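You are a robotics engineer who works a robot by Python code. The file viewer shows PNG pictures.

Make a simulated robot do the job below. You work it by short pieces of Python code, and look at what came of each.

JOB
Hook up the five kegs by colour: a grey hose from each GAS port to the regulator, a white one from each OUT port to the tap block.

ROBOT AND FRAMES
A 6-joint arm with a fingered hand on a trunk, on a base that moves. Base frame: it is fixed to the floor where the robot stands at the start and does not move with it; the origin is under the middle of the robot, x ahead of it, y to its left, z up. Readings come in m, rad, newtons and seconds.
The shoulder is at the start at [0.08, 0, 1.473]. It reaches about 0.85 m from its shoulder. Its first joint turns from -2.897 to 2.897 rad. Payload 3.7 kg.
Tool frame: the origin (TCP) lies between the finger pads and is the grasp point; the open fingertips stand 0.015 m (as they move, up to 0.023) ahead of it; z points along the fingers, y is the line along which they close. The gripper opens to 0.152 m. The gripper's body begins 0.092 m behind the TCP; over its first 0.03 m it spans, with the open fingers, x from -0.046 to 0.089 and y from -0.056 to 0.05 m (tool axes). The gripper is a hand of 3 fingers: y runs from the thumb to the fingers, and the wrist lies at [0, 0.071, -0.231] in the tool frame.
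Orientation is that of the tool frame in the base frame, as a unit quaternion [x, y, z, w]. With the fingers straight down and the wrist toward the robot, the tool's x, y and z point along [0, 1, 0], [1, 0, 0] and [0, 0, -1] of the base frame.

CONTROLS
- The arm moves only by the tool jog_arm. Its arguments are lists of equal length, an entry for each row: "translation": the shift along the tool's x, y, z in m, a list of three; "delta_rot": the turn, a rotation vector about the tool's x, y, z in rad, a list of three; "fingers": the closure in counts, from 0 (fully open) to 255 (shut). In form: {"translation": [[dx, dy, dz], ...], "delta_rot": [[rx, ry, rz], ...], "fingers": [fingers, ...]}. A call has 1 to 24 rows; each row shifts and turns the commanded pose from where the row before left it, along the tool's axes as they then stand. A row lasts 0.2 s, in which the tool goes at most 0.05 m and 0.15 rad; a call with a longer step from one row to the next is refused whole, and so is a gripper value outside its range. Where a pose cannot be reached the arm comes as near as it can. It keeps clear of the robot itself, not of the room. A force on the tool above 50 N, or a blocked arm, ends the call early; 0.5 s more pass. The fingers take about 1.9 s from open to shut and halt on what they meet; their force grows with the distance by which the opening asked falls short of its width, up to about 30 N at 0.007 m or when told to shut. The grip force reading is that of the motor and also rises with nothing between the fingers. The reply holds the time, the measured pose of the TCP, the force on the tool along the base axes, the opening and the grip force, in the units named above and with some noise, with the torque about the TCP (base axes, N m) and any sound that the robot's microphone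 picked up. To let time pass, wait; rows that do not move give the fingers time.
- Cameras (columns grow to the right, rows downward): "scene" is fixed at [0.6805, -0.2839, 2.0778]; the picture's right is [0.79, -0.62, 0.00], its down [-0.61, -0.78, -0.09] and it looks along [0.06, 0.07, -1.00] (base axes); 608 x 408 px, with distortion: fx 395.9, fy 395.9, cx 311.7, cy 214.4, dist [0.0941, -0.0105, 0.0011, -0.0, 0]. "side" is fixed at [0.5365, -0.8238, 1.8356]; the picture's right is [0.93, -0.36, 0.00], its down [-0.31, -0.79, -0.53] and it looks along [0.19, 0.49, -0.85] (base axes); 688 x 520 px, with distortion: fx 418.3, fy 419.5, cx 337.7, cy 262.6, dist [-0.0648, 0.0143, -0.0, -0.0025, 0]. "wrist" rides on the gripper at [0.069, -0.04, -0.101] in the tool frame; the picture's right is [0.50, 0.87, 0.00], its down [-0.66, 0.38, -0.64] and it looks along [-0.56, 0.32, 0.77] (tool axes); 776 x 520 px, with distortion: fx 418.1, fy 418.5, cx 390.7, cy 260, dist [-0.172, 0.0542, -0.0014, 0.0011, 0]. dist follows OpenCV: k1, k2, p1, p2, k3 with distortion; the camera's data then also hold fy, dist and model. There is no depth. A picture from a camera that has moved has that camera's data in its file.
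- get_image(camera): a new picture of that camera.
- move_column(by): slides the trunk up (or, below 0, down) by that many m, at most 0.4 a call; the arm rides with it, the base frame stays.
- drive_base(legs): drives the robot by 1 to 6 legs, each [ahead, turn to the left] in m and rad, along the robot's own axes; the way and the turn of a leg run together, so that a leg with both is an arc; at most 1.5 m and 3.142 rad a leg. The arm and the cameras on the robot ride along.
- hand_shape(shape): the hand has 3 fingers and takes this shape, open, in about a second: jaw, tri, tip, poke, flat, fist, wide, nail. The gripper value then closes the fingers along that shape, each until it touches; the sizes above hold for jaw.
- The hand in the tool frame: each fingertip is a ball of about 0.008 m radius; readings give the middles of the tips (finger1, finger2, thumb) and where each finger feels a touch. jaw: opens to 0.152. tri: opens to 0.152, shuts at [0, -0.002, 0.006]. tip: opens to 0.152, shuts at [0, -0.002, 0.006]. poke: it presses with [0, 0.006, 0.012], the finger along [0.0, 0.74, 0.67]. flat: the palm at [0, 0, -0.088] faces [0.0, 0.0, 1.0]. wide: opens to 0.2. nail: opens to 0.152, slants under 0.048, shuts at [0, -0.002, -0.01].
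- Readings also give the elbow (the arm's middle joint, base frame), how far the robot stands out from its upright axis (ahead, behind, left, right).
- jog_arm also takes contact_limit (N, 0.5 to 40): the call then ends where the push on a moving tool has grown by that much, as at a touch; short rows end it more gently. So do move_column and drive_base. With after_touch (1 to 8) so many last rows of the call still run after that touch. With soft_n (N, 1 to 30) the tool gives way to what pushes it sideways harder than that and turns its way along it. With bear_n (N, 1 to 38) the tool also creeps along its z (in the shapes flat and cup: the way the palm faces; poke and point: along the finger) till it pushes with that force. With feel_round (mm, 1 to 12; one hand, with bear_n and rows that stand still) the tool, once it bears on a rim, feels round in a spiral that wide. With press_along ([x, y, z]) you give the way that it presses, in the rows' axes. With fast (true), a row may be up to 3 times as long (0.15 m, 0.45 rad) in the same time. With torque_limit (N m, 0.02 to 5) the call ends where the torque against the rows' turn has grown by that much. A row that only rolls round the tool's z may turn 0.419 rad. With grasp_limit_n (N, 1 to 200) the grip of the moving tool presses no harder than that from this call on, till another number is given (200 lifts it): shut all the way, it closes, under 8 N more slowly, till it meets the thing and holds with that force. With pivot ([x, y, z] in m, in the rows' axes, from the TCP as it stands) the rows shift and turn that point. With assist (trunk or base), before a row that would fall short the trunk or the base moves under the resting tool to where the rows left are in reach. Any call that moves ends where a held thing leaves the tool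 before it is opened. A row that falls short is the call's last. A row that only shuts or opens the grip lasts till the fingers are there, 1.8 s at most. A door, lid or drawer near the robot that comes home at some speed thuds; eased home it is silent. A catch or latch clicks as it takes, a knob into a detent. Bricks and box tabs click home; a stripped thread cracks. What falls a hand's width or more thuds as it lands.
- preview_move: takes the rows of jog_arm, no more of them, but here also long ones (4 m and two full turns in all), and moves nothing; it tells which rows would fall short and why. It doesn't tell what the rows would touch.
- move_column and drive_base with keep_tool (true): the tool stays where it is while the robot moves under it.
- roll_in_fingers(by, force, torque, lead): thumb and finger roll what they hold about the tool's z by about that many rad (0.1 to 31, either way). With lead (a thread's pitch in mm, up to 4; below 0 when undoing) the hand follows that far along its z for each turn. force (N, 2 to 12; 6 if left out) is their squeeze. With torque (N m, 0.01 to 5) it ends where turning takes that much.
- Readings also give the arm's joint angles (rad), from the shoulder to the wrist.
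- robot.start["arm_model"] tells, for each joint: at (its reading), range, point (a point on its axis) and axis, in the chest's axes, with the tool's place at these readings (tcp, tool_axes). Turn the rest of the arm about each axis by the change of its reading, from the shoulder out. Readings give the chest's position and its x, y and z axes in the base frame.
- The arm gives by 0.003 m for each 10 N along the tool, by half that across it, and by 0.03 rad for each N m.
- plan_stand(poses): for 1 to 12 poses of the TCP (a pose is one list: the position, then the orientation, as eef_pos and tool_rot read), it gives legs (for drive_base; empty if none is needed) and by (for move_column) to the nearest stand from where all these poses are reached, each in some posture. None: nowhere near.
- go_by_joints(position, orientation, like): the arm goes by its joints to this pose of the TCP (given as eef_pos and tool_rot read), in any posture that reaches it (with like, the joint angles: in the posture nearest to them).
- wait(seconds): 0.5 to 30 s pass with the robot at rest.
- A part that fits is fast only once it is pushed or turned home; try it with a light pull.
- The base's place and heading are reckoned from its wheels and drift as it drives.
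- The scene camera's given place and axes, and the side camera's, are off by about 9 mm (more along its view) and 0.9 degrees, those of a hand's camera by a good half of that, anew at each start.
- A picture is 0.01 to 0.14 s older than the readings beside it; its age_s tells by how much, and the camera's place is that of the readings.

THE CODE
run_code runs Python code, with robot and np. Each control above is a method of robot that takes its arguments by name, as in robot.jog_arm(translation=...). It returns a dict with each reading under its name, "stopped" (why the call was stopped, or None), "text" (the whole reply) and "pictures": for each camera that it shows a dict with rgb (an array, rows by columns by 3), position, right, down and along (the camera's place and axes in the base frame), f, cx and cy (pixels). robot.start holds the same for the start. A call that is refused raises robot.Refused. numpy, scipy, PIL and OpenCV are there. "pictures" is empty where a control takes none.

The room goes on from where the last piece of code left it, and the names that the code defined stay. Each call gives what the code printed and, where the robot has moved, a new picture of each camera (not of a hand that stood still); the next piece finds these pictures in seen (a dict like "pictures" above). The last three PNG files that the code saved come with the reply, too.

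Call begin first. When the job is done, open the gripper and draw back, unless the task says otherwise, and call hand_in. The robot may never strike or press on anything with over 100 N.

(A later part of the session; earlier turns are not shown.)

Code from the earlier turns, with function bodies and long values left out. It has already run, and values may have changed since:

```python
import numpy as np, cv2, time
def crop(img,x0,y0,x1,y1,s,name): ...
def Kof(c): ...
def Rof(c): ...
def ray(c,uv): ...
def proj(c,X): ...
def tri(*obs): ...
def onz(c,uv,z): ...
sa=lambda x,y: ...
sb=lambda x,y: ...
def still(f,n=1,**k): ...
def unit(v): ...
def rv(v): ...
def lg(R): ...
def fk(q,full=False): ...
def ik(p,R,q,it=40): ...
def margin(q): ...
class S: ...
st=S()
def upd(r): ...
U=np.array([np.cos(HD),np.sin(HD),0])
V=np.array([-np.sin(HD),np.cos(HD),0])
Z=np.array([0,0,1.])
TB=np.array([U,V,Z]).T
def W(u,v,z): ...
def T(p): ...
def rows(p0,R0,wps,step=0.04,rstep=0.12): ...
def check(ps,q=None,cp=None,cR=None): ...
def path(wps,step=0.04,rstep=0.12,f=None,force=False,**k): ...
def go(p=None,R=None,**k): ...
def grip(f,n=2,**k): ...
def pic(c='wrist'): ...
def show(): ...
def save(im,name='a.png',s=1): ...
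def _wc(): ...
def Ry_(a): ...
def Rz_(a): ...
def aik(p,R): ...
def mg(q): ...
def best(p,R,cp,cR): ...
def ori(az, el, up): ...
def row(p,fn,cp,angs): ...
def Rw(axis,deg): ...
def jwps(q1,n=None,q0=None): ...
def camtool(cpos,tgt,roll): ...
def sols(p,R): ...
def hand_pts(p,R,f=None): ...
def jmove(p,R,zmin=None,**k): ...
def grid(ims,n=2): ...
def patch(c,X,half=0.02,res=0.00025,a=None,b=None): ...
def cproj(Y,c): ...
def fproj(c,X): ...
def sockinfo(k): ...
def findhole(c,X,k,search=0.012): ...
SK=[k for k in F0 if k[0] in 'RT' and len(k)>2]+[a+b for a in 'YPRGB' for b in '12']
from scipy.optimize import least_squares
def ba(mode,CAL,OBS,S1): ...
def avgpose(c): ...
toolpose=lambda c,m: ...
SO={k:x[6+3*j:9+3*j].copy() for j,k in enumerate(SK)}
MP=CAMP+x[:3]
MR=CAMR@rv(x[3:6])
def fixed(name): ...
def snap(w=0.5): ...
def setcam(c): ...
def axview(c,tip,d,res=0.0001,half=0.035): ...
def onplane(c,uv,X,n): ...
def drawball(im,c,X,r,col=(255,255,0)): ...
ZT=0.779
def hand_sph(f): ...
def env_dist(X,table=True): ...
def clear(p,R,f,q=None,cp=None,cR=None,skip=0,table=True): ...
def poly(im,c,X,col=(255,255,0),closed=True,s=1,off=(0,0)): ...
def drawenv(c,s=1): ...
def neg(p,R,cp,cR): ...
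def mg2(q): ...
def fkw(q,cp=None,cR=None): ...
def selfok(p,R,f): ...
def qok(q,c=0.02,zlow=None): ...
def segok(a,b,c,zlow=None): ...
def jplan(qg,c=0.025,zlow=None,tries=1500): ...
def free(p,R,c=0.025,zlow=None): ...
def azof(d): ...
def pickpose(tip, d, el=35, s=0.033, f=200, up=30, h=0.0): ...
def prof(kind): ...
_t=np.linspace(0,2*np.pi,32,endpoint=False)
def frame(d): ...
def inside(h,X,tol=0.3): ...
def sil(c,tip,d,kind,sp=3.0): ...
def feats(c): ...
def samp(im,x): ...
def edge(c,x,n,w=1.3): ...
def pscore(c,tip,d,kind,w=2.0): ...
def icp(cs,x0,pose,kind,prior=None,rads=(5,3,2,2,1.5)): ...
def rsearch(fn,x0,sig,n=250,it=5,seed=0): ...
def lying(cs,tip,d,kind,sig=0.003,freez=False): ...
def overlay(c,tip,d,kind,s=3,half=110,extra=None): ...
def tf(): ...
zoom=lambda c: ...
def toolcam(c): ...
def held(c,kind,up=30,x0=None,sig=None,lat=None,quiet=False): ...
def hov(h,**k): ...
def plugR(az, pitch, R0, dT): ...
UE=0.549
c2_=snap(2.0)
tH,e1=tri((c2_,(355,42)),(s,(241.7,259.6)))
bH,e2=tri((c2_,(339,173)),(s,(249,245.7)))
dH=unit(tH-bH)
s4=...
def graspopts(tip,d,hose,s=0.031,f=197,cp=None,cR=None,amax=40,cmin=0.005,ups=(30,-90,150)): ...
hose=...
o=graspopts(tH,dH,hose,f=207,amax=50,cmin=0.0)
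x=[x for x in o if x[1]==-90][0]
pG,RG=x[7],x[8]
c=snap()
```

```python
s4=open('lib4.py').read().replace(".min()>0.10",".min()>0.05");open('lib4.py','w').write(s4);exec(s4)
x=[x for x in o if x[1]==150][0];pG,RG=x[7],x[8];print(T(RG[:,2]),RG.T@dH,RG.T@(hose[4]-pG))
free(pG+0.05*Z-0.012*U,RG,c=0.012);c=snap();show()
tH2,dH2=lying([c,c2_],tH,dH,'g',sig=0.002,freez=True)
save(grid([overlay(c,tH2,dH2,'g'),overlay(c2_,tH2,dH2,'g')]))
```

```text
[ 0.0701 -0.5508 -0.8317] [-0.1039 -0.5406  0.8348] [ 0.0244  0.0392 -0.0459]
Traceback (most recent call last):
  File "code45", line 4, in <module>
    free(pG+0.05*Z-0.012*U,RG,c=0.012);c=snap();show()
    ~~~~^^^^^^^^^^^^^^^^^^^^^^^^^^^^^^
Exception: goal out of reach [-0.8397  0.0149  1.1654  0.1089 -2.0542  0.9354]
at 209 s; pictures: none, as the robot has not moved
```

```python
print(T(RG[:,1]))
pP=pG-0.04*RG[:,1]-0.012*RG[:,2];print(T(pP),neg(pP,RG,st.cp,st.cR))
plugpts=np.array([tH-s*dH for s in np.linspace(0,0.05,6)]);OB=np.vstack([plugpts,hose])
_qok=qok
def qok(q,c=0.02,zlow=None):
    if not _qok(q,c,zlow): return False
    if OB is None: return True
    p,R=fkw(q);H=hand_sph(st.f);X=p+H[:,:3]@R.T
    return (np.linalg.norm(X[:,None]-OB[None],axis=2)-H[:,3:4]).min()>0.012
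free(pP,RG,c=0.012);c=snap();show()
tH2,dH2=lying([c,c2_],tH,dH,'g',sig=0.002,freez=True)
save(grid([overlay(c,tH2,dH2,'g'),overlay(c2_,tH2,dH2,'g')]))
```

```text
[0.992  0.1262 0.    ]
[0.4754 0.1662 0.7684] [-0.928   0.0529  0.9326  0.1707 -1.8504  0.9895]
Traceback (most recent call last):
  File "code46", line 11, in <module>
    free(pP,RG,c=0.012);c=snap();show()
    ~~~~^^^^^^^^^^^^^^^
Exception: no plan
at 209 s; pictures: none, as the robot has not moved
```

```python
def why(q):
    p,R=fkw(q);H=hand_sph(st.f);X=p+H[:,:3]@R.T
    return T(p).round(3),round(mg2(q),2),clear(p,R,st.f,q),selfok(p,R,st.f),None if OB is None else round((np.linalg.norm(X[:,None]-OB[None],axis=2)-H[:,3:4]).min(),3)
qg=neg(pP,RG,st.cp,st.cR);print(st.q)
for t in np.linspace(0,1,8): print(why(st.q+(qg-st.q)*t))
```

```text
[-1.714 -0.531  1.81  -0.56  -1.876 -0.143]
(array([0.484, 0.175, 0.844]), np.float64(0.13), (np.float64(0.06854721367516914), 'table', 14), np.False_, np.float64(0.072))
(array([0.483, 0.176, 0.821]), np.float64(0.13), (np.float64(0.055037896853428074), 'table', 7), np.False_, np.float64(0.051))
(array([0.483, 0.176, 0.801]), np.float64(0.14), (np.float64(0.03917354617043248), 'table', 7), np.False_, np.float64(0.033))
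(array([0.483, 0.174, 0.785]), np.float64(0.14), (np.float64(0.029978577437985654), 'table', 7), np.False_, np.float64(0.019))
(array([0.483, 0.172, 0.773]), np.float64(0.15), (np.float64(0.02815923886875559), 'table', 7), np.False_, np.float64(0.011))
(array([0.482, 0.169, 0.766]), np.float64(0.15), (np.float64(0.029967590008292955), 'table', 8), np.True_, np.float64(0.011))
(array([0.479, 0.167, 0.765]), np.float64(0.15), (np.float64(0.0347544760444463), 'table', 8), np.True_, np.float64(0.017))
(array([0.475, 0.166, 0.768]), np.float64(0.16), (np.float64(0.04263707574153687), 'table', 3), np.True_, np.float64(0.028))
at 209 s; pictures: none, as the robot has not moved
```

```python
s4=open('lib4.py').read().replace("X[:,0]-0.0,0)","X[:,0]+0.055,0)")
s4=s4.replace("    return clear(p,R,st.f,q)[0]>c and selfok(p,R,st.f)","""    if OB is not None:
        H=hand_sph(st.f);X=p+H[:,:3]@R.T
        if (np.linalg.norm(X[:,None]-OB[None],axis=2)-H[:,3:4]).min()<0.012: return False
    return clear(p,R,st.f,q)[0]>c and selfok(p,R,st.f)""")
open('lib4.py','w').write(s4);exec(s4)
free(pP,RG,c=0.012);c=snap();show()
tH2,dH2=lying([c,c2_],tH,dH,'g',sig=0.002,freez=True)
save(grid([overlay(c,tH2,dH2,'g'),overlay(c2_,tH2,dH2,'g')]))
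```

```text
uvz [0.476  0.1664 0.7675] z-axis [ 0.0725 -0.5506 -0.8316] y-axis [ 0.991   0.1339 -0.0023] q [-0.93   0.059  0.922  0.168 -1.848  0.984] F [-0.4, -0.6, 0.3] open 0.0388 gf 0.1 chest [0.2982 0.1006 1.4729]
lying fit score 0.47 rms 0.37 n 255 tip [0.5015 0.1416 0.7337] az -128.9 el -36.5 moved [-0.4 -0.7  0.1]
at 212 s; pictures: scene, wrist, side, a.png
```

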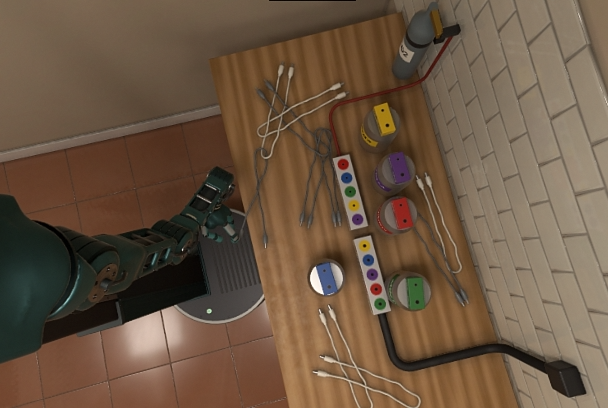

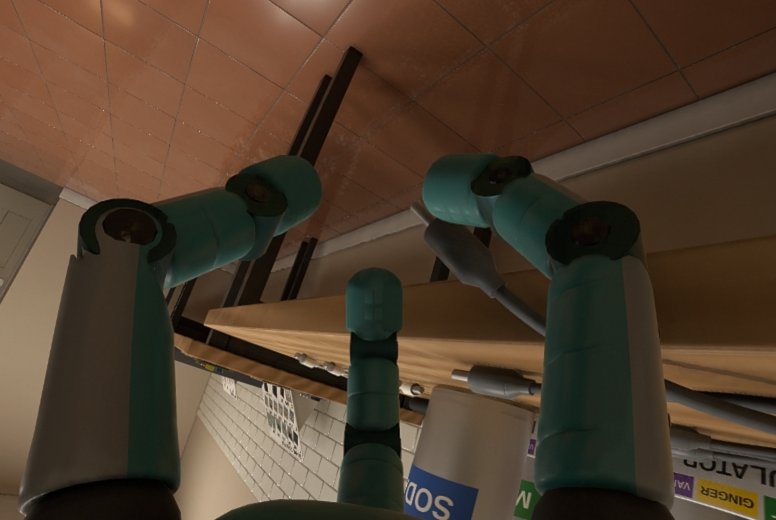

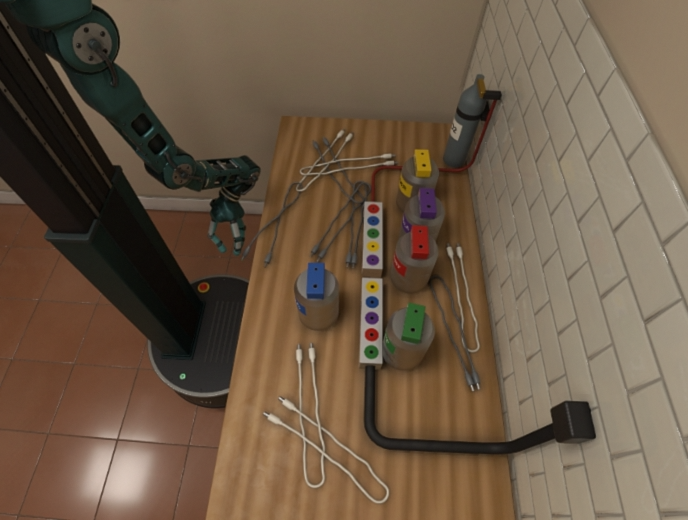

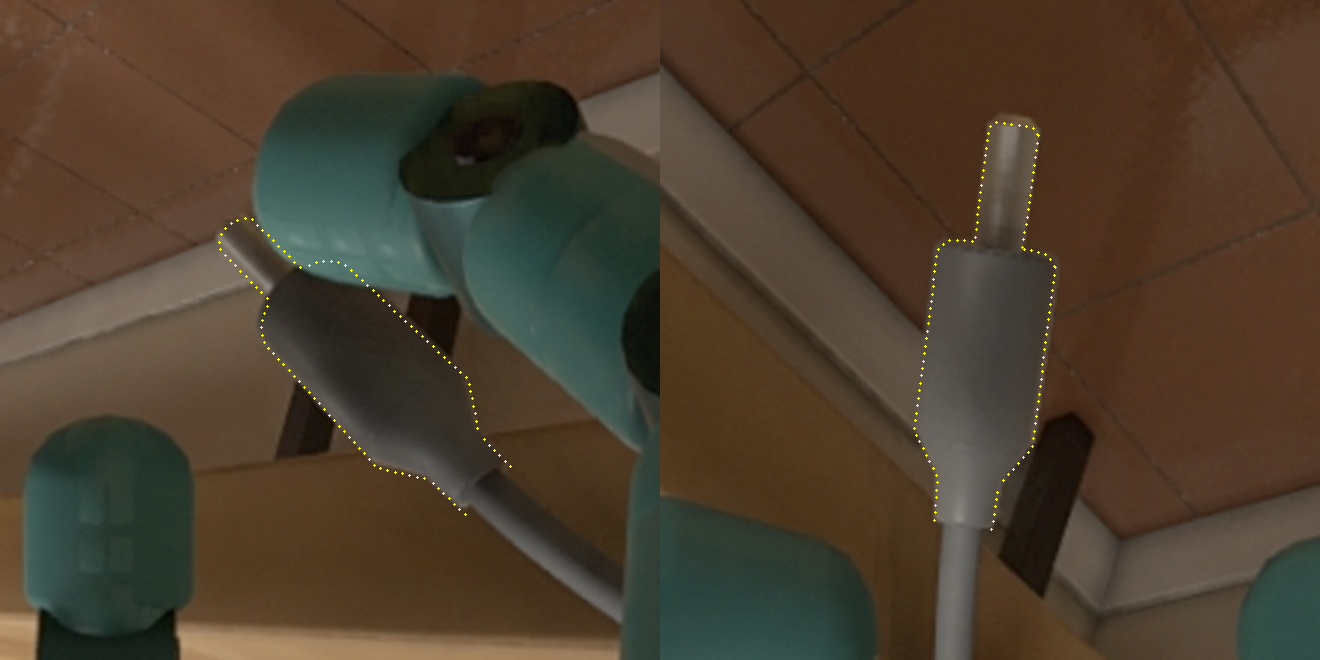

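```python
OB=None
pG=tH2-0.032*dH2-0.006*RG[:,2]
grip(200)
path([(pG-0.012*RG[:,1],RG),(pG,RG)],step=0.004,contact_limit=2.5);c1_=snap();tf();show()
grip(255,4,grasp_limit_n=5);tf();c3_=snap();tf()
save(grid([zoom(c) for c in (c1_,c3_)]))
```

```text
f 200 r [23.9 23.8 24.2] z [6.1 7.  6.1] open 0.0322 gf 0.1 touch None F [-0.4 -0.2 -0.2]
uvz [0.5178 0.1649 0.7579] z-axis [ 0.0689 -0.5515 -0.8313] y-axis [ 0.9919  0.1268 -0.0019] q [-0.805  0.201  0.667  0.072 -1.749  0.874] F [-0.7, -0.5, -1.2] open 0.0322 gf 0.1 chest [0.2982 0.1006 1.4729]
  f 255 r [14.3 16.7 13.1] z [5.6 6.  5.7] open 0.0126 gf 4.3 touch [[0.0064, 0.0062, 0.0039], [-0.0092, 0.0054, 0.0067], [-0.0026, -0.0067, 0.0081]] F [ 0.1 -0.2 -0. ]
  f 255 r [14.3 16.7 13.1] z [5.6 6.  5.7] open 0.0125 gf 4.2 touch [[0.006, 0.0055, 0.004], [-0.0084, 0.0055, 0.0058], [-0.0023, -0.0067, 0.0085]] F [0.  0.1 0. ]
at 218 s; pictures: scene, wrist, side, a.png
```

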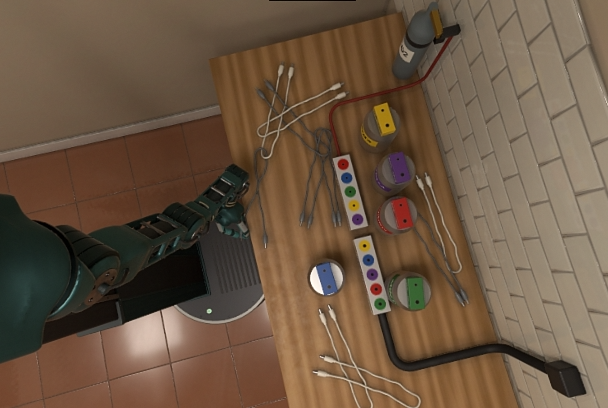

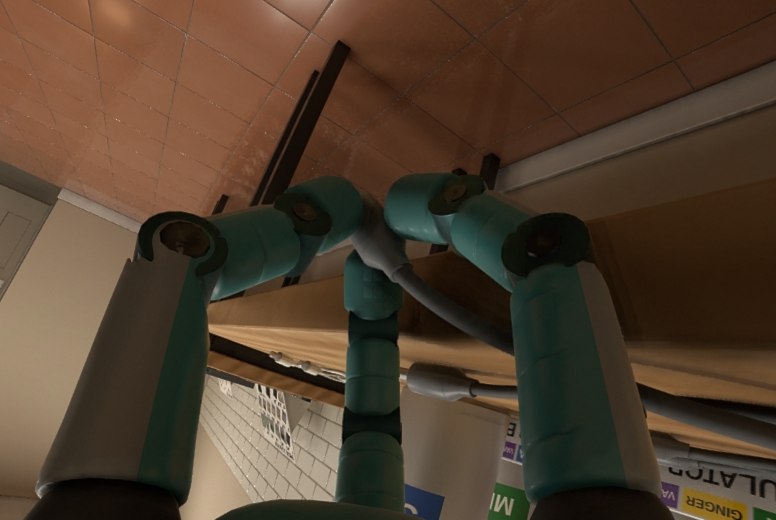

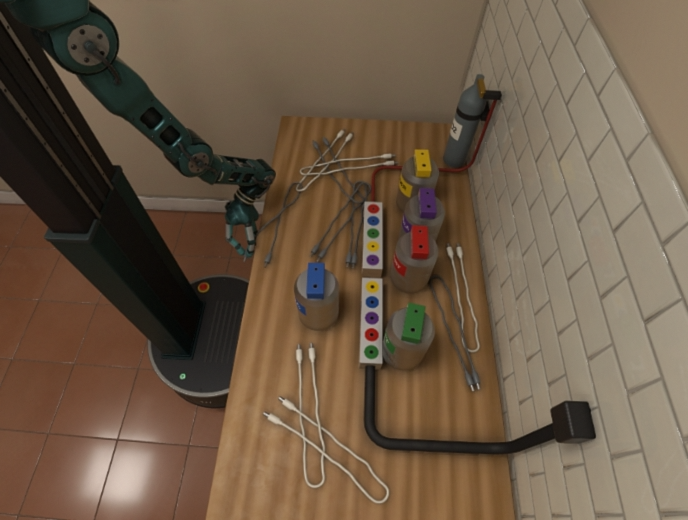

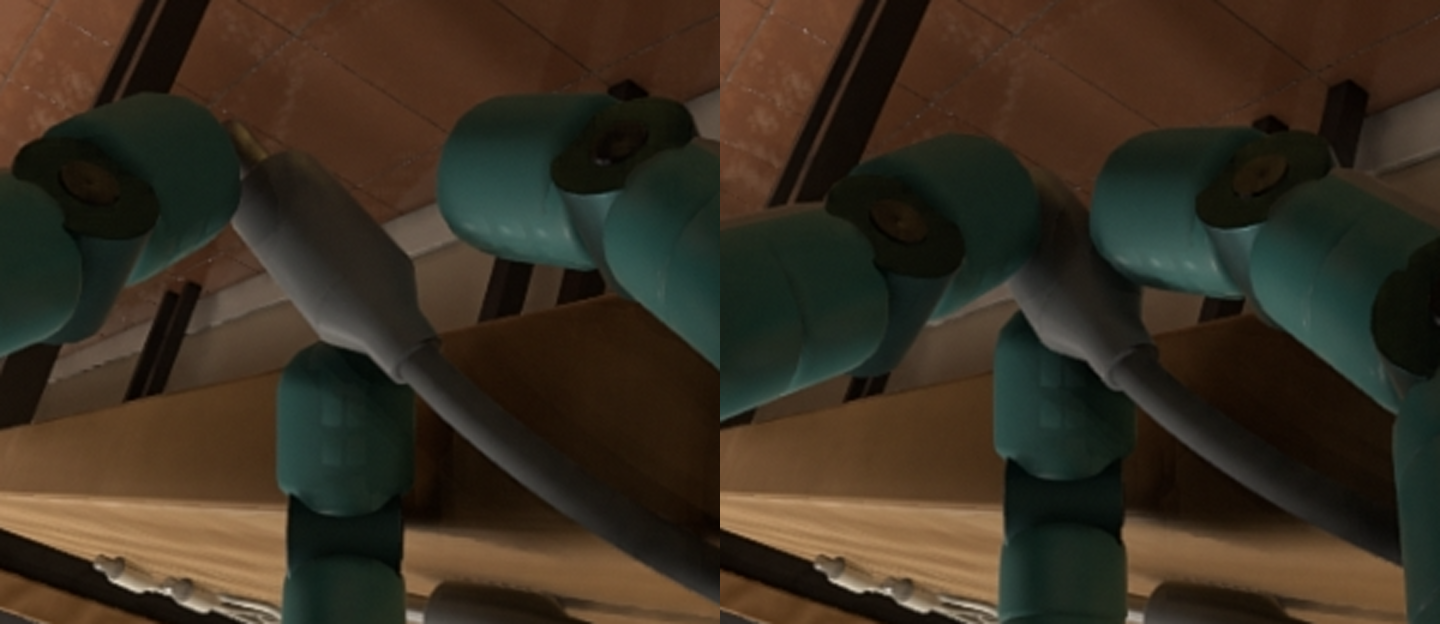

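```python
ims=[]
grip(255,4,grasp_limit_n=15);c=snap(2);tf();ims.append(zoom(c))
grip(255,4,grasp_limit_n=200);c=snap(2);tf();ims.append(zoom(c))
c=snap(8);tf();ims.append(zoom(c))
c=snap(15);tf();ims.append(zoom(c))
save(grid(ims),s=0.8)
```

```text
f 255 r [12.9 16.7 12.9] z [5.2 6.  4.6] open 0.0123 gf 10.9 touch [[0.0046, 0.0047, 0.0043], [-0.0093, 0.0049, 0.0045], [-0.002, -0.0068, 0.0066]] F [ 0.  -0.1  0. ]
  f 255 r [11.6 15.1 11.3] z [4.9 4.9 4.5] open 0.012 gf 20.8 touch [[0.0046, 0.0046, 0.0036], [-0.0098, 0.0051, 0.0047], [-0.0008, -0.0061, 0.0064]] F [ 0.  -0.1  0. ]
  f 255 r [11.6 15.1 11.3] z [4.9 4.9 4.5] open 0.0122 gf 26.1 touch [[0.005, 0.005, 0.004], [-0.0092, 0.0051, 0.0048], [-0.0005, -0.0064, 0.0058]] F [-0.  -0.1  0. ]
  f 255 r [11.6 14.  11.3] z [4.9 5.1 4.5] open 0.0116 gf 26.3 touch [[0.0062, 0.0047, 0.0042], [-0.0086, 0.0051, 0.0049], [-0.0011, -0.0058, 0.007]] F [-0. -0. -0.]
at 248 s; pictures: scene, wrist, side, a.png
```

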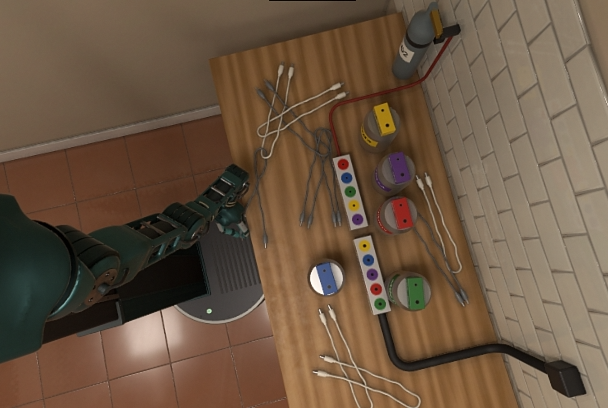

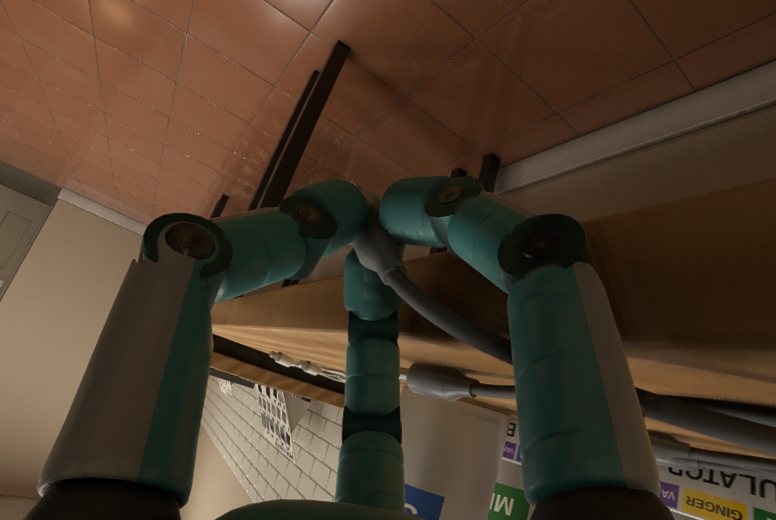

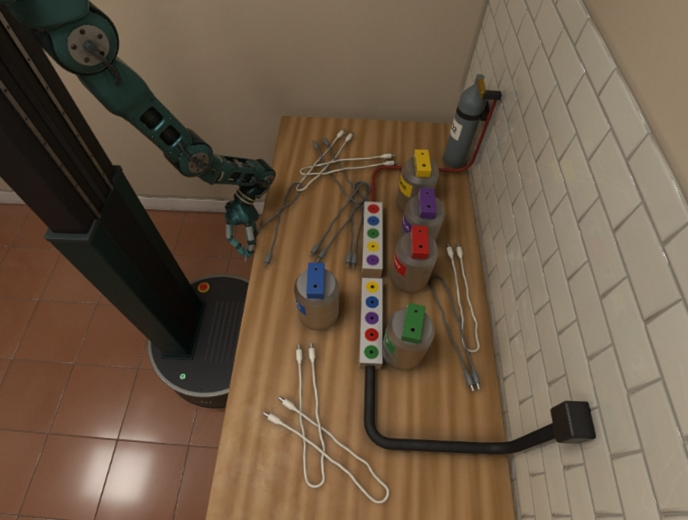

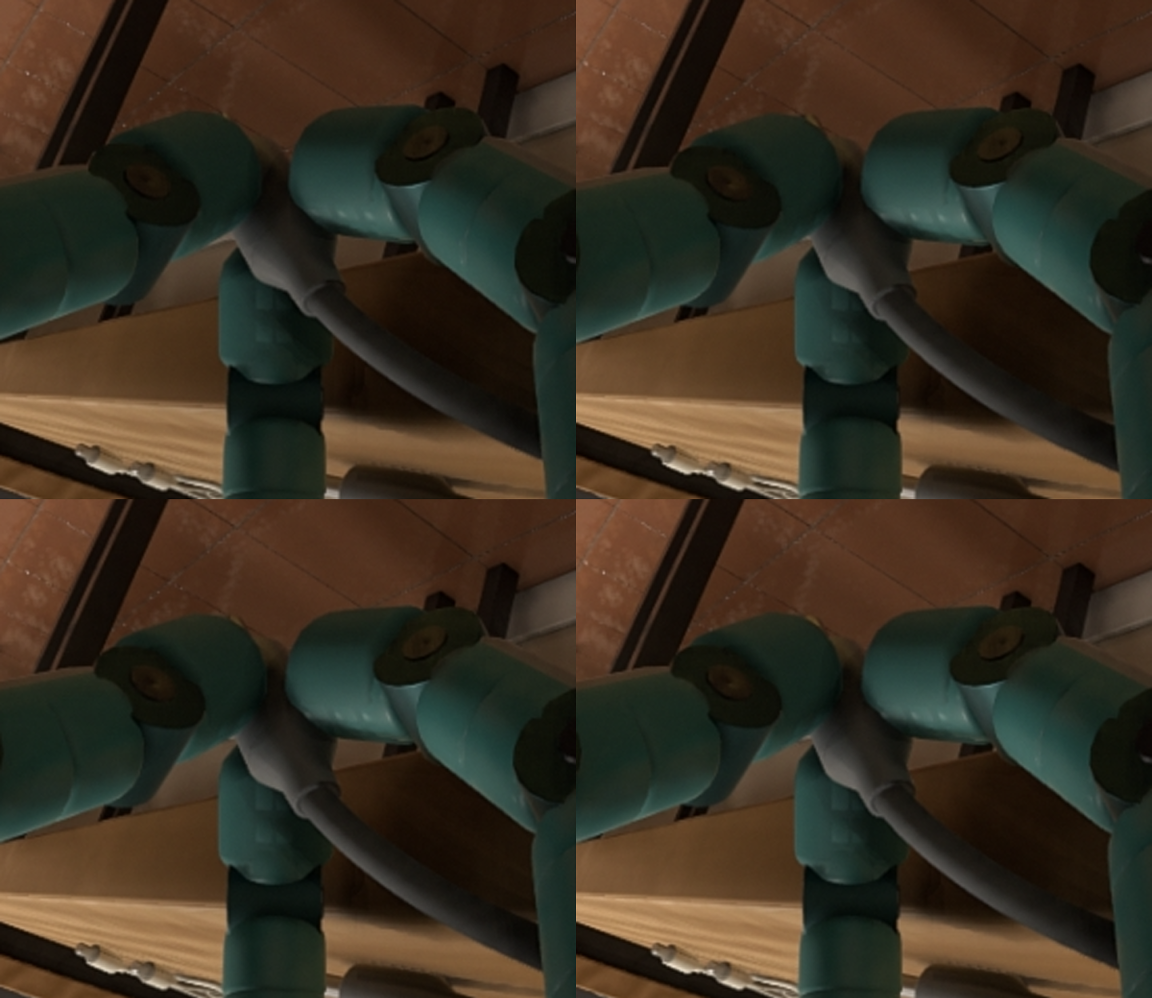

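```python
def upright(dT,psi):
    # tool orientation with the held plug pointing down and the tool's y toward azimuth psi
    y=np.array([0,1.,0]);y=unit(y-(y@dT)*dT);h=np.cos(np.radians(psi))*U+np.sin(np.radians(psi))*V
    A=np.array([dT,y,np.cross(dT,y)]).T;B=np.array([-Z,h,np.cross(-Z,h)]).T
    return B@A.T
dT=unit([-0.07,-0.35,0.93]);tT=np.array([0,0,0.006])+0.032*dT
for psi in range(45,181,15):
    R=upright(dT,psi);p=SO['Rred']-0.015*Z-R@tT;q=neg(p,R,st.cp,st.cR);print(psi,q,clear(p,R,225,q,skip=1))
R1_=Rw(Z,45)@st.R
wps=[(st.p+0.02*Z,Rw(Z,20)@st.R),(W(0.53,0.18,0.83),upright(dT,60)),(W(0.66,0.24,0.88),upright(dT,100))]
tr,dr,ps=rows(st.p,st.R,wps,0.015,0.08);print(check(ps),min(clear(p,R,225)[0] for p,R in ps))
```

```text
45 None (np.float64(0.022075887532947997), 'block', 10)
60 None (np.float64(0.021397309015149007), 'block', 10)
75 None (np.float64(0.021397309015149007), 'block', 10)
90 None (np.float64(0.021397309015149007), 'block', 10)
105 None (np.float64(0.021397309015149007), 'block', 10)
120 None (np.float64(0.021468677607746286), 'block', 10)
135 None (np.float64(0.0138316973887238), 'kegP', 14)
150 None (np.float64(0.012990399804030585), 'kegP', 14)
165 None (np.float64(0.009061875905250302), 'kegP', 17)
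180 None (np.float64(-0.011994075489081253), 'kegP', 17)
(array([-0.4061,  0.0858,  1.558 , -0.3237, -1.7719, -1.4257]), np.float64(0.05826188102204011), np.float64(0.13660550183997766), np.float64(1.07047108282193e-05)) 0.0037510437864936574
at 248 s; pictures: none, as the robot has not moved
```

```python
path(wps,step=0.015,rstep=0.08,contact_limit=6);c=snap();tf();show()
save(cv2.resize((255*(c['rgb'][140:340,270:490]/255.)**0.7).astype(np.uint8),None,fx=5,fy=5,interpolation=cv2.INTER_CUBIC))
```

```text
f 255 r [11.6 14.  11.3] z [4.9 5.1 4.5] open 0.0119 gf 27.7 touch [[0.0061, 0.0045, 0.0036], [-0.0088, 0.005, 0.0059], [-0.0012, -0.0058, 0.0063]] F [-0.2 -0.4 -0.5]
uvz [0.6607 0.2396 0.8797] z-axis [-0.1311  0.3341 -0.9334] y-axis [-0.1526  0.9235  0.352 ] q [-0.401  0.086  1.559 -0.323 -1.773 -1.419] F [-0.9, -0.3, -1.1] open 0.0119 gf 27.7 chest [0.2983 0.1007 1.4729]
at 259 s; pictures: scene, wrist, side, a.png
```

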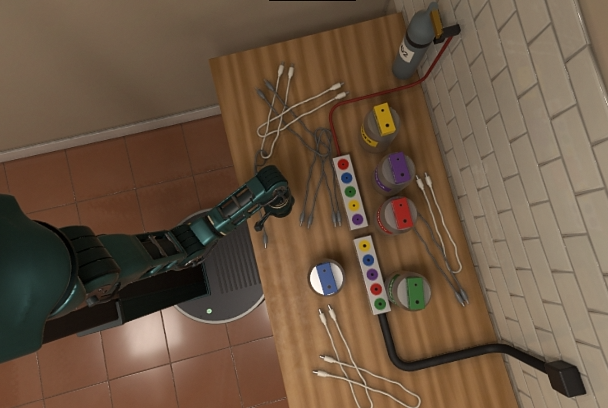

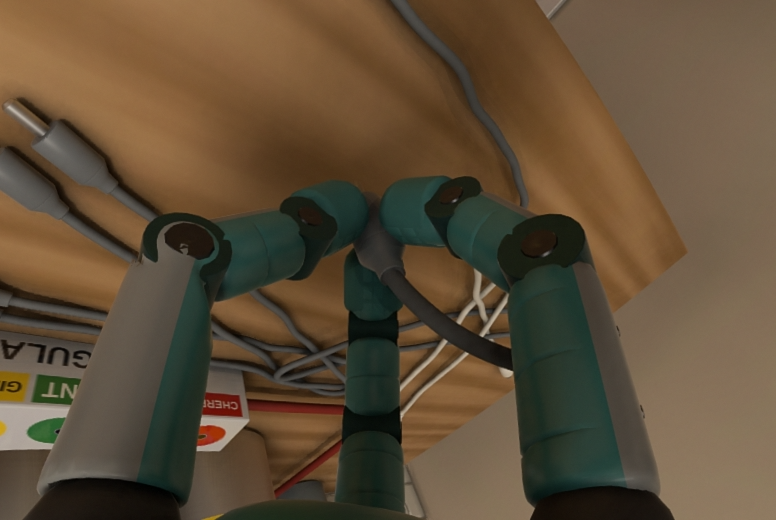

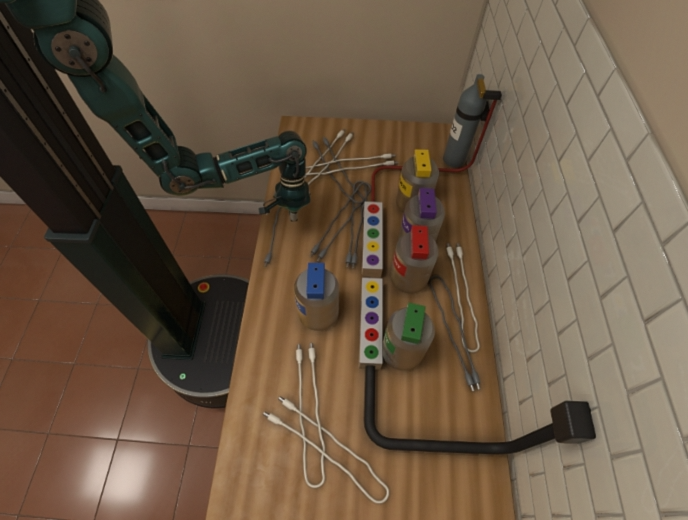

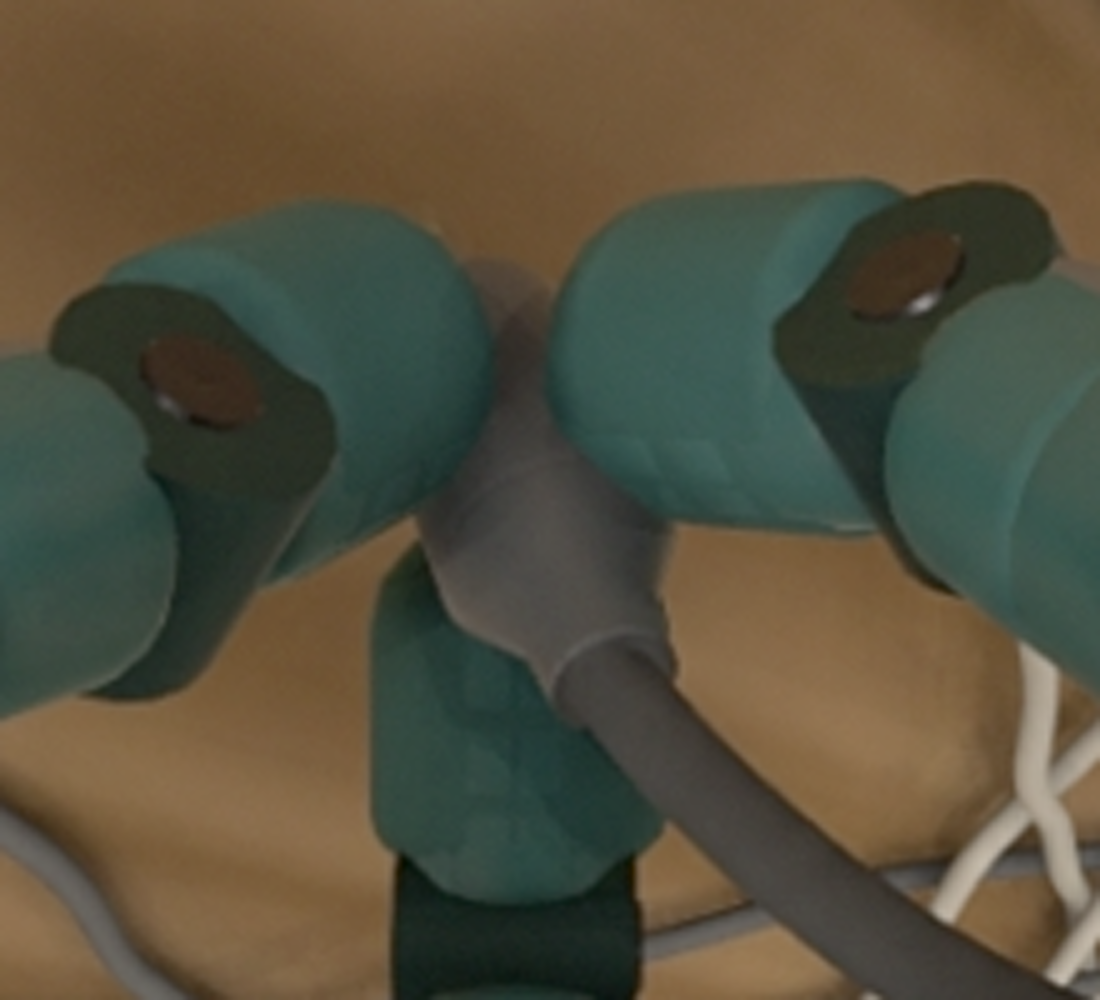

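```python
src=r'''
_g=np.mgrid[150:330:1.5,300:460:1.5];GX=np.stack([_g[1].ravel(),_g[0].ravel()],1).astype(np.float32)
def hullsof(c,tip,d,kind):
    a,b=frame(d);ci=np.cos(_t)[:,None]*a+np.sin(_t)[:,None]*b
    return [cv2.convexHull(cproj((np.vstack([tip-s*d+r*ci for s,r in pr])-c['position'])@c['Rc'],c).astype(np.float32))[:,0] for pr in prof(kind)]
def rims(c,tip,d,kind):
    a,b=frame(d);out=[];t=np.linspace(0,6.283,40,endpoint=False);ci=np.cos(t)[:,None]*a+np.sin(t)[:,None]*b
    for s,r,lim in ((0.0525,0.004,-0.1),(0.040,0.008,0.3)):
        X=tip-s*d+r*ci;v=c['position']-(tip-s*d);v=unit(v-(v@d)*d);ok=ci@v>lim
        x=cproj((X-c['position'])@c['Rc'],c);e=np.roll(x,-1,0)-np.roll(x,1,0);n=np.stack([e[:,1],-e[:,0]],1);n/=np.linalg.norm(n,axis=1)[:,None]
        out.append(np.c_[x,n,X][ok])
    return out
def hpose(x,c=None):
    d=unit([np.tan(x[2]),np.tan(x[3]),1]);return np.array([x[0],x[1],0.005])+x[4]*d,d
def held(c,kind,x0=None,sig=None,quiet=False):
    k=toolcam(c);tips=c['tips'];pn,teal=k['pn'],k['teal']
    fm=np.zeros(pn.shape,np.uint8)
    for t in (tips[0],tips[2]):
        e=unit([t[0],t[1],0]);pts=[]
        for X,r in ((t+0.0015*e,0.0105),(t+0.013*e-[0,0,0.018],0.0135),(t+0.036*e-[0,0,0.046],0.014)):
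            m=fproj(k,X);rr=r*418/np.linalg.norm(X-MP);pts.append(m+rr*np.c_[np.cos(_t),np.sin(_t)])
        cv2.fillConvexPoly(fm,cv2.convexHull(np.round(np.vstack(pts)).astype(np.int32)),1)
    front=(fm*teal).astype(np.float32);k['front']=front
    x0r,y0r=290,140;sub=lambda a:a[y0r:y0r+200,x0r:x0r+180]
    val=sub(np.where(front>0.3,0,2*pn-1.0)).astype(np.float32)
    def cons(x):
        tip,d=hpose(x);r=np.linalg.norm(np.cross(tips-tip,d),axis=1);return (r-r.mean())
    def score(x):
        tip,d=hpose(x);m=np.zeros(val.shape,np.uint8)
        for h in hullsof(k,tip,d,kind): cv2.fillConvexPoly(m,np.round((h-[x0r,y0r])*8).astype(np.int32),1,8,3)
        R_=rims(k,tip,d,kind)[0];e=np.abs(samp(k['li'],R_[:,:2]+1.2*R_[:,2:4])-samp(k['li'],R_[:,:2]-1.2*R_[:,2:4]))
        return val[m>0].sum()+400*np.minimum(e,0.3).mean()-15*np.sum((cons(x)/0.0007)**2)
    if x0 is None: x0=np.array([tips[:,0].mean()*2,tips[:,1].mean()*2,0,0,0.031]);sig=sig or [0.0007,0.0007,0.25,0.25,0.003]
    x,v=rsearch(score,np.array(x0),sig or [0.0004,0.0004,0.05,0.05,0.001],n=600,it=6)
    for rad in (3,2,2,1.5,1.5):
        tip,d=hpose(x);S=sil(k,tip,d,kind,1.5);o=np.arange(-rad,rad+.01,0.25);D=[]
        xx,n=S[:,:2],S[:,2:4];e=edge(k,xx[:,None]+o[None,:,None]*n[:,None],np.broadcast_to(n[:,None],(len(xx),len(o),2)));j=(e*(1-0.3*(o/rad)**2)).argmax(1);vv=e[np.arange(len(xx)),j];y=xx+o[j][:,None]*n
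        ok=(vv>0.2)&(samp(front,y+2*n)<0.2)&(samp(teal,y-2*n)<0.4)&(j>0)&(j<len(o)-1);D.append(np.c_[y,n,S[:,4:7]-tip,np.sqrt(vv)][ok])
        for R_,w in zip(rims(k,tip,d,kind),(0.7,0.0)):
            xx,n=R_[:,:2],R_[:,2:4];X=xx[:,None]+o[None,:,None]*n[:,None]
            e=np.abs(samp(k['li'],X+n[:,None])-samp(k['li'],X-n[:,None]));j=(e*(1-0.3*(o/rad)**2)).argmax(1);vv=e[np.arange(len(xx)),j]
            ok=(vv>0.05)&(j>0)&(j<len(o)-1)&(w>0);D.append(np.c_[xx+o[j][:,None]*n,n,R_[:,4:7]-tip,np.full(len(xx),w)][ok])
        D=np.vstack(D);d0=d
        def res(x):
            tip,d=hpose(x);return np.r_[D[:,7]*((cproj((tip+D[:,4:7]@rv(np.cross(d0,d)).T-MP)@MR,k)-D[:,:2])*D[:,2:4]).sum(1),cons(x)/0.0003]
        s=least_squares(res,x,loss='soft_l1',f_scale=0.8,x_scale='jac',max_nfev=15);x=s.x
    tip,d=hpose(x)
    if not quiet: print('held: score %.0f rms %.2f n %d  centre %.1f %.1f tilt %.1f %.1f s %.1f'%(v,np.sqrt(np.mean(s.fun**2)),len(D),x[0]*1e3,x[1]*1e3,np.degrees(x[2]),np.degrees(x[3]),x[4]*1e3),'tip',tip,'cons',cons(x)*1e3)
    return dict(x=x,tip=tip,d=d,k=k,kind=kind,v=v,D=D)
def hov(h,s=4,half=75):
    return overlay(h['k'],h['tip'],h['d'],h['kind'],s=s,half=half,extra=[r[:,4:7] for r in rims(h['k'],h['tip'],h['d'],h['kind'])[:0]])
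'''
exec(src);open('lib5.py','a').write(src)
h=held(c,'g');c3=snap();h2=held(c3,'g');save(grid([hov(h),hov(h2)]))
```

```text
held: score 2079 rms 0.37 n 85  centre -1.6 1.3 tilt -8.4 -16.6 s 32.8 tip [-0.0062 -0.0079  0.0361] cons [-0.0881 -0.0813  0.1695]
held: score 2059 rms 0.36 n 86  centre -1.6 1.4 tilt -8.3 -16.6 s 32.9 tip [-0.0061 -0.0079  0.0362] cons [-0.0984 -0.1019  0.2002]
at 260 s; pictures: scene, wrist, side, a.png
```

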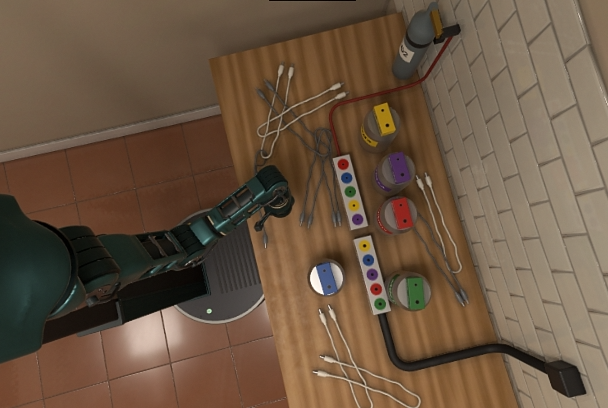

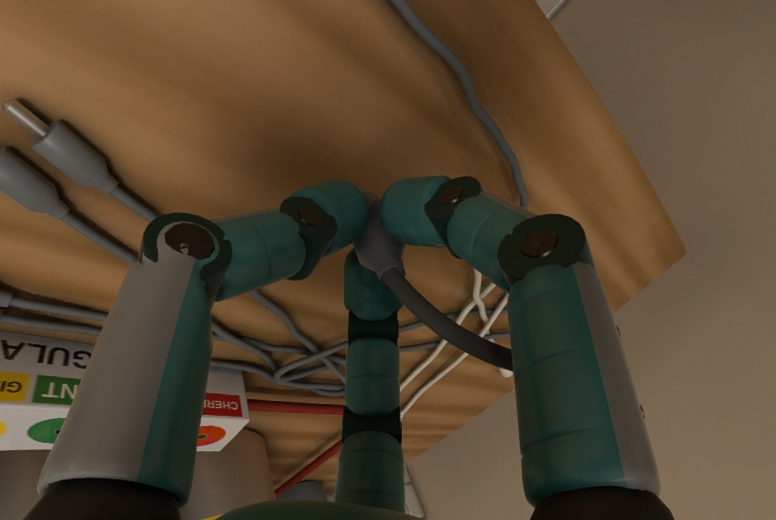

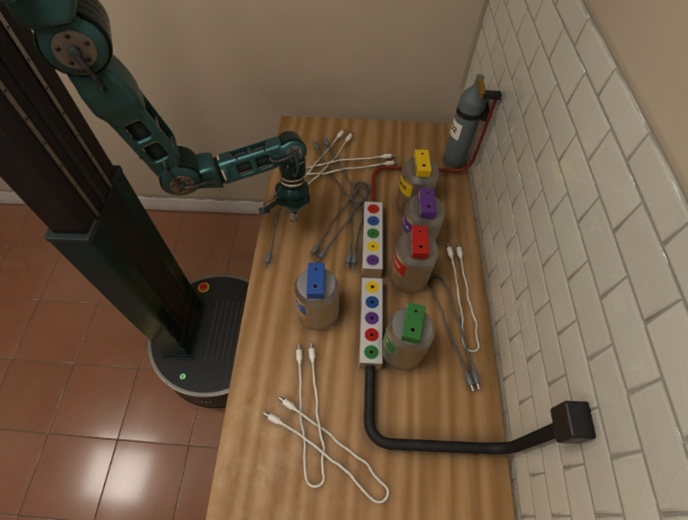

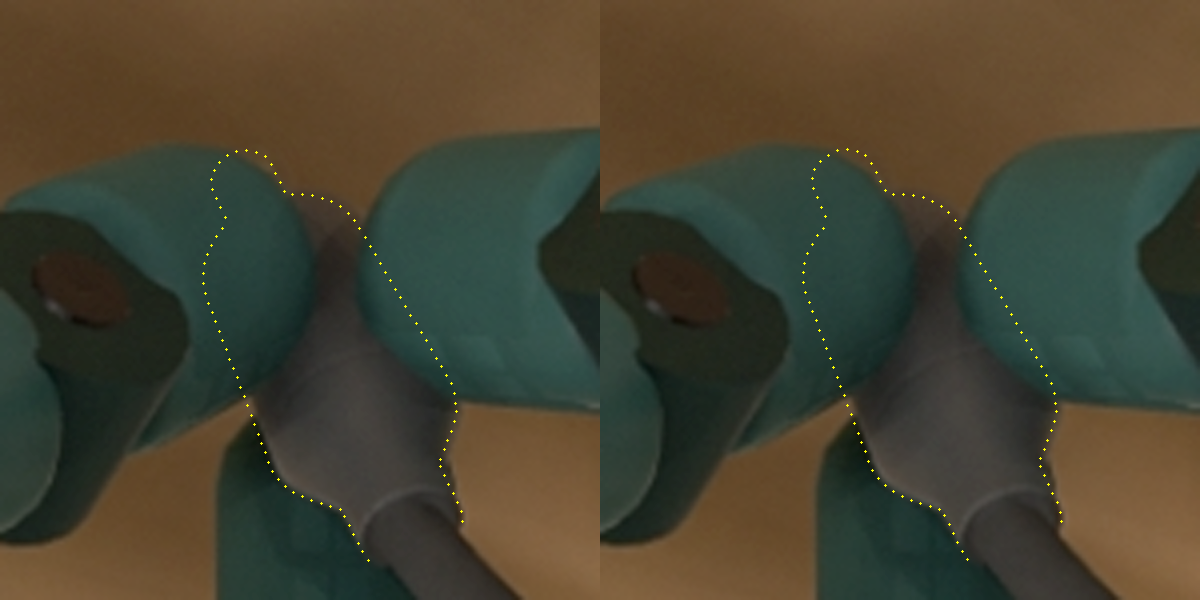

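```python
dT,tT=h2['d'],h2['tip']
for bu in (0.40,0.45,0.5):
    for psi in (90,105,120):
        R=upright(dT,psi);o_=[]
        for dz in (-0.015,0.05):
            p=SO['Rred']+dz*Z-R@tT;q=neg(p,R,W(bu,0.1,1.4728),TB);o_.append(round(mg2(q),2))
        print(bu,psi,o_,q,clear(p-0.065*Z,R,225,skip=1), mg2(neg(W(0.78,0.27,0.92),R,W(bu,0.1,1.4728),TB)))
```

```text
0.4 90 [-1, np.float64(0.28)] [-0.3904  0.6429  0.8212 -0.3405 -1.7285 -1.2591] (np.float64(0.024354110893939556), 'block', 10) -0.013974465742564224
0.4 105 [-1, np.float64(0.38)] [-0.4072  0.6538  0.8004 -0.3926 -1.6316 -1.4841] (np.float64(0.024354110893939556), 'block', 10) 0.07521520782387636
0.4 120 [-1, np.float64(0.47)] [-0.4244  0.6541  0.7998 -0.424  -1.5345 -1.7069] (np.float64(0.023528223841073254), 'kegP', 14) 0.1707021840582148
0.45 90 [np.float64(0.41), np.float64(0.12)] [-0.4334  0.4509  1.1658 -0.3417 -1.8867 -1.2699] (np.float64(0.024354110893939556), 'block', 10) -0.07863719696899718
0.45 105 [np.float64(0.47), np.float64(0.21)] [-0.4516  0.4599  1.1507 -0.3936 -1.793  -1.5032] (np.float64(0.024354110893939556), 'block', 10) 0.006295466761241375
0.45 120 [np.float64(0.47), np.float64(0.31)] [-0.4706  0.4615  1.148  -0.4231 -1.6952 -1.7287] (np.float64(0.023528223841073254), 'kegP', 14) 0.09949879133602368
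0.5 90 [np.float64(0.27), np.float64(0.02)] [-0.4861  0.3004  1.4063 -0.339  -1.989  -1.249 ] (np.float64(0.024354110893939556), 'block', 10) -0.12742230854624914
0.5 105 [np.float64(0.36), np.float64(0.11)] [-0.506   0.3095  1.3924 -0.394  -1.8982 -1.4876] (np.float64(0.024354110893939556), 'block', 10) -0.04917022883757216
0.5 120 [np.float64(0.45), np.float64(0.21)] [-0.5269  0.3124  1.388  -0.4254 -1.8013 -1.7147] (np.float64(0.023528223841073254), 'kegP', 14) 0.03979165600381607
at 260 s; pictures: none, as the robot has not moved
```

```python
R=upright(dT,115)
go(W(0.77,0.27,0.90),R,step=0.02,rstep=0.08,contact_limit=6)
r=upd(robot.drive_base(legs=[[0.14,0]],keep_tool=True));show();tf()
p=SO['Rred']+0.025*Z-0.012*U+0.008*V-R@tT;go(p,R,step=0.02,contact_limit=6);c=snap();show();tf()
for k in SK[:5]:
    Y,q,uv=findhole(c,SO[k],k,0.012);print(k,None if Y is None else T(Y-SO[k])*1000,q,uv)
```

```text
uvz [0.7691 0.2695 0.9005] z-axis [-0.2532  0.1866 -0.9492] y-axis [-0.4045  0.8709  0.2791] q [-0.593  0.117  1.592 -0.414 -1.873 -1.583] F [0.7, -0.2, -1.0] open 0.0118 gf 27.9 chest [0.437  0.0998 1.4717]
  f 255 r [11.6 14.  11.3] z [4.9 5.1 4.5] open 0.0118 gf 27.9 touch [[0.0053, 0.0059, 0.004], [-0.0091, 0.0052, 0.0051], [-0.0012, -0.0055, 0.0053]] F [ 0.7  0.1 -1. ]
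uvz [0.888  0.291  0.8931] z-axis [-0.25    0.1944 -0.9485] y-axis [-0.4068  0.8679  0.2851] q [-0.483  0.494  0.997 -0.407 -1.623 -1.595] F [-0.2, 0.2, -0.4] open 0.0123 gf 28.2 chest [0.4369 0.0998 1.4717]
  f 255 r [11.6 14.   9.2] z [4.9 5.1 5.2] open 0.0123 gf 28.2 touch [[0.0061, 0.0044, 0.0035], [-0.0092, 0.0055, 0.0054], [-0.0005, -0.0057, 0.0059]] F [ 0.2  0.1 -0.3]
Rred [-2.0123 -3.4161  0.    ] 0.78893685 [300.7657 155.6873]
Rblue [-2.0134 -2.8083  0.    ] 0.7602293 [222.0177  73.0188]
Rgreen None 0 None
Ryellow None 0 None
Rpurple None 0 None
at 275 s; pictures: scene, wrist, side
```

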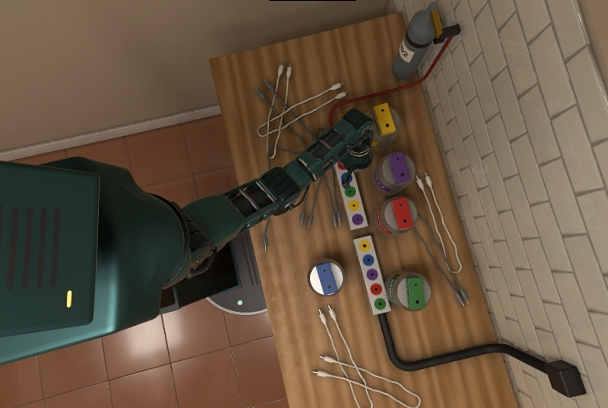

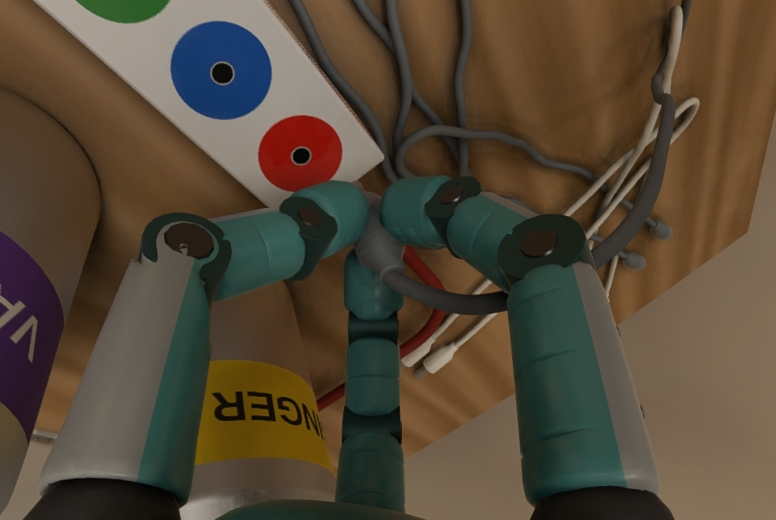

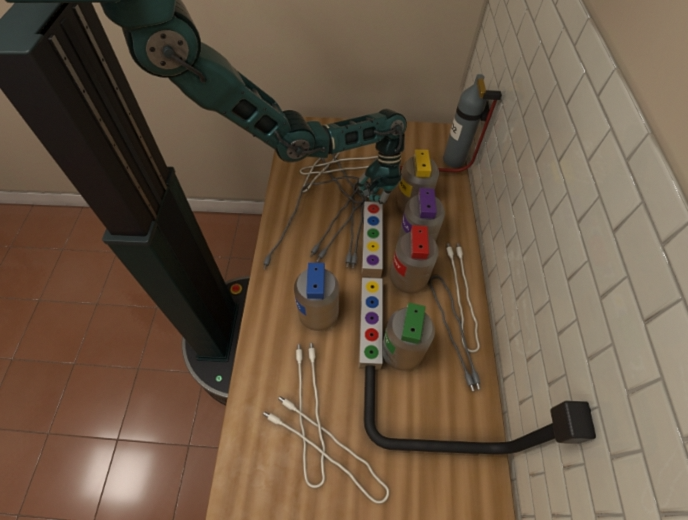

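```python
h=held(c,'g',x0=h2['x'])
uvs=[findhole(c,SO[k],k)[2] for k in SK[:2]]
for z in (0.8315,0.830,0.829):
    A=[onz(c,uv,z) for uv in uvs];print(z,T(A[0]),np.linalg.norm(A[0]-A[1]))
Hh=onz(c,uvs[0],0.8303)
p=Hh+0.006*Z-R@tT;go(p,R,step=0.01);c1_=snap();show()
r=go(st.p-0.024*Z,st.R,step=0.001,contact_limit=3);show();tf()
c2_=snap();print('tip rel hole',T(st.p+st.R@tT-Hh)*1000)
save(grid([zoom(c) for c in (c1_,c2_)]))
```

```text
held: score 2323 rms 0.55 n 90  centre -1.8 2.3 tilt -5.7 -17.6 s 33.8 tip [-0.005  -0.0079  0.037 ] cons [ 0.611  -0.1377 -0.4733]
0.8315 [0.8979 0.2823 0.8315] 0.04544804544542439
0.83 [0.8982 0.283  0.83  ] 0.045870731958615074
0.829 [0.8984 0.2835 0.829 ] 0.046152522967408835
uvz [0.8995 0.2794 0.8748] z-axis [-0.2504  0.1941 -0.9485] y-axis [-0.4078  0.8674  0.2852] q [-0.45   0.538  0.843 -0.41  -1.508 -1.581] F [-0.7, -0.7, -0.6] open 0.0123 gf 29.1 chest [0.4369 0.0998 1.4717]
STOPPED: stopped in row 13: the force on the tool changed by as much as was asked; the commanded pose now lies on the row's line, as far along as the tool got
uvz [0.8991 0.2805 0.8652] z-axis [-0.2489  0.1948 -0.9487] y-axis [-0.408   0.8673  0.2851] q [-0.45   0.559  0.768 -0.414 -1.459 -1.559] F [0.5, -0.3, 0.9] open 0.0123 gf 30.5 chest [0.4369 0.0996 1.4717]
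  f 255 r [12.  14.   9.2] z [4.  5.1 5.2] open 0.0123 gf 30.5 touch [[0.0057, 0.0056, 0.0035], [-0.0092, 0.0049, 0.0047], [-0.0018, -0.0059, 0.0055]] F [ 0.6 -0.1  0.9]
tip rel hole [ 0.628   0.0558 -2.6406]
at 280 s; pictures: scene, wrist, side, a.png
```

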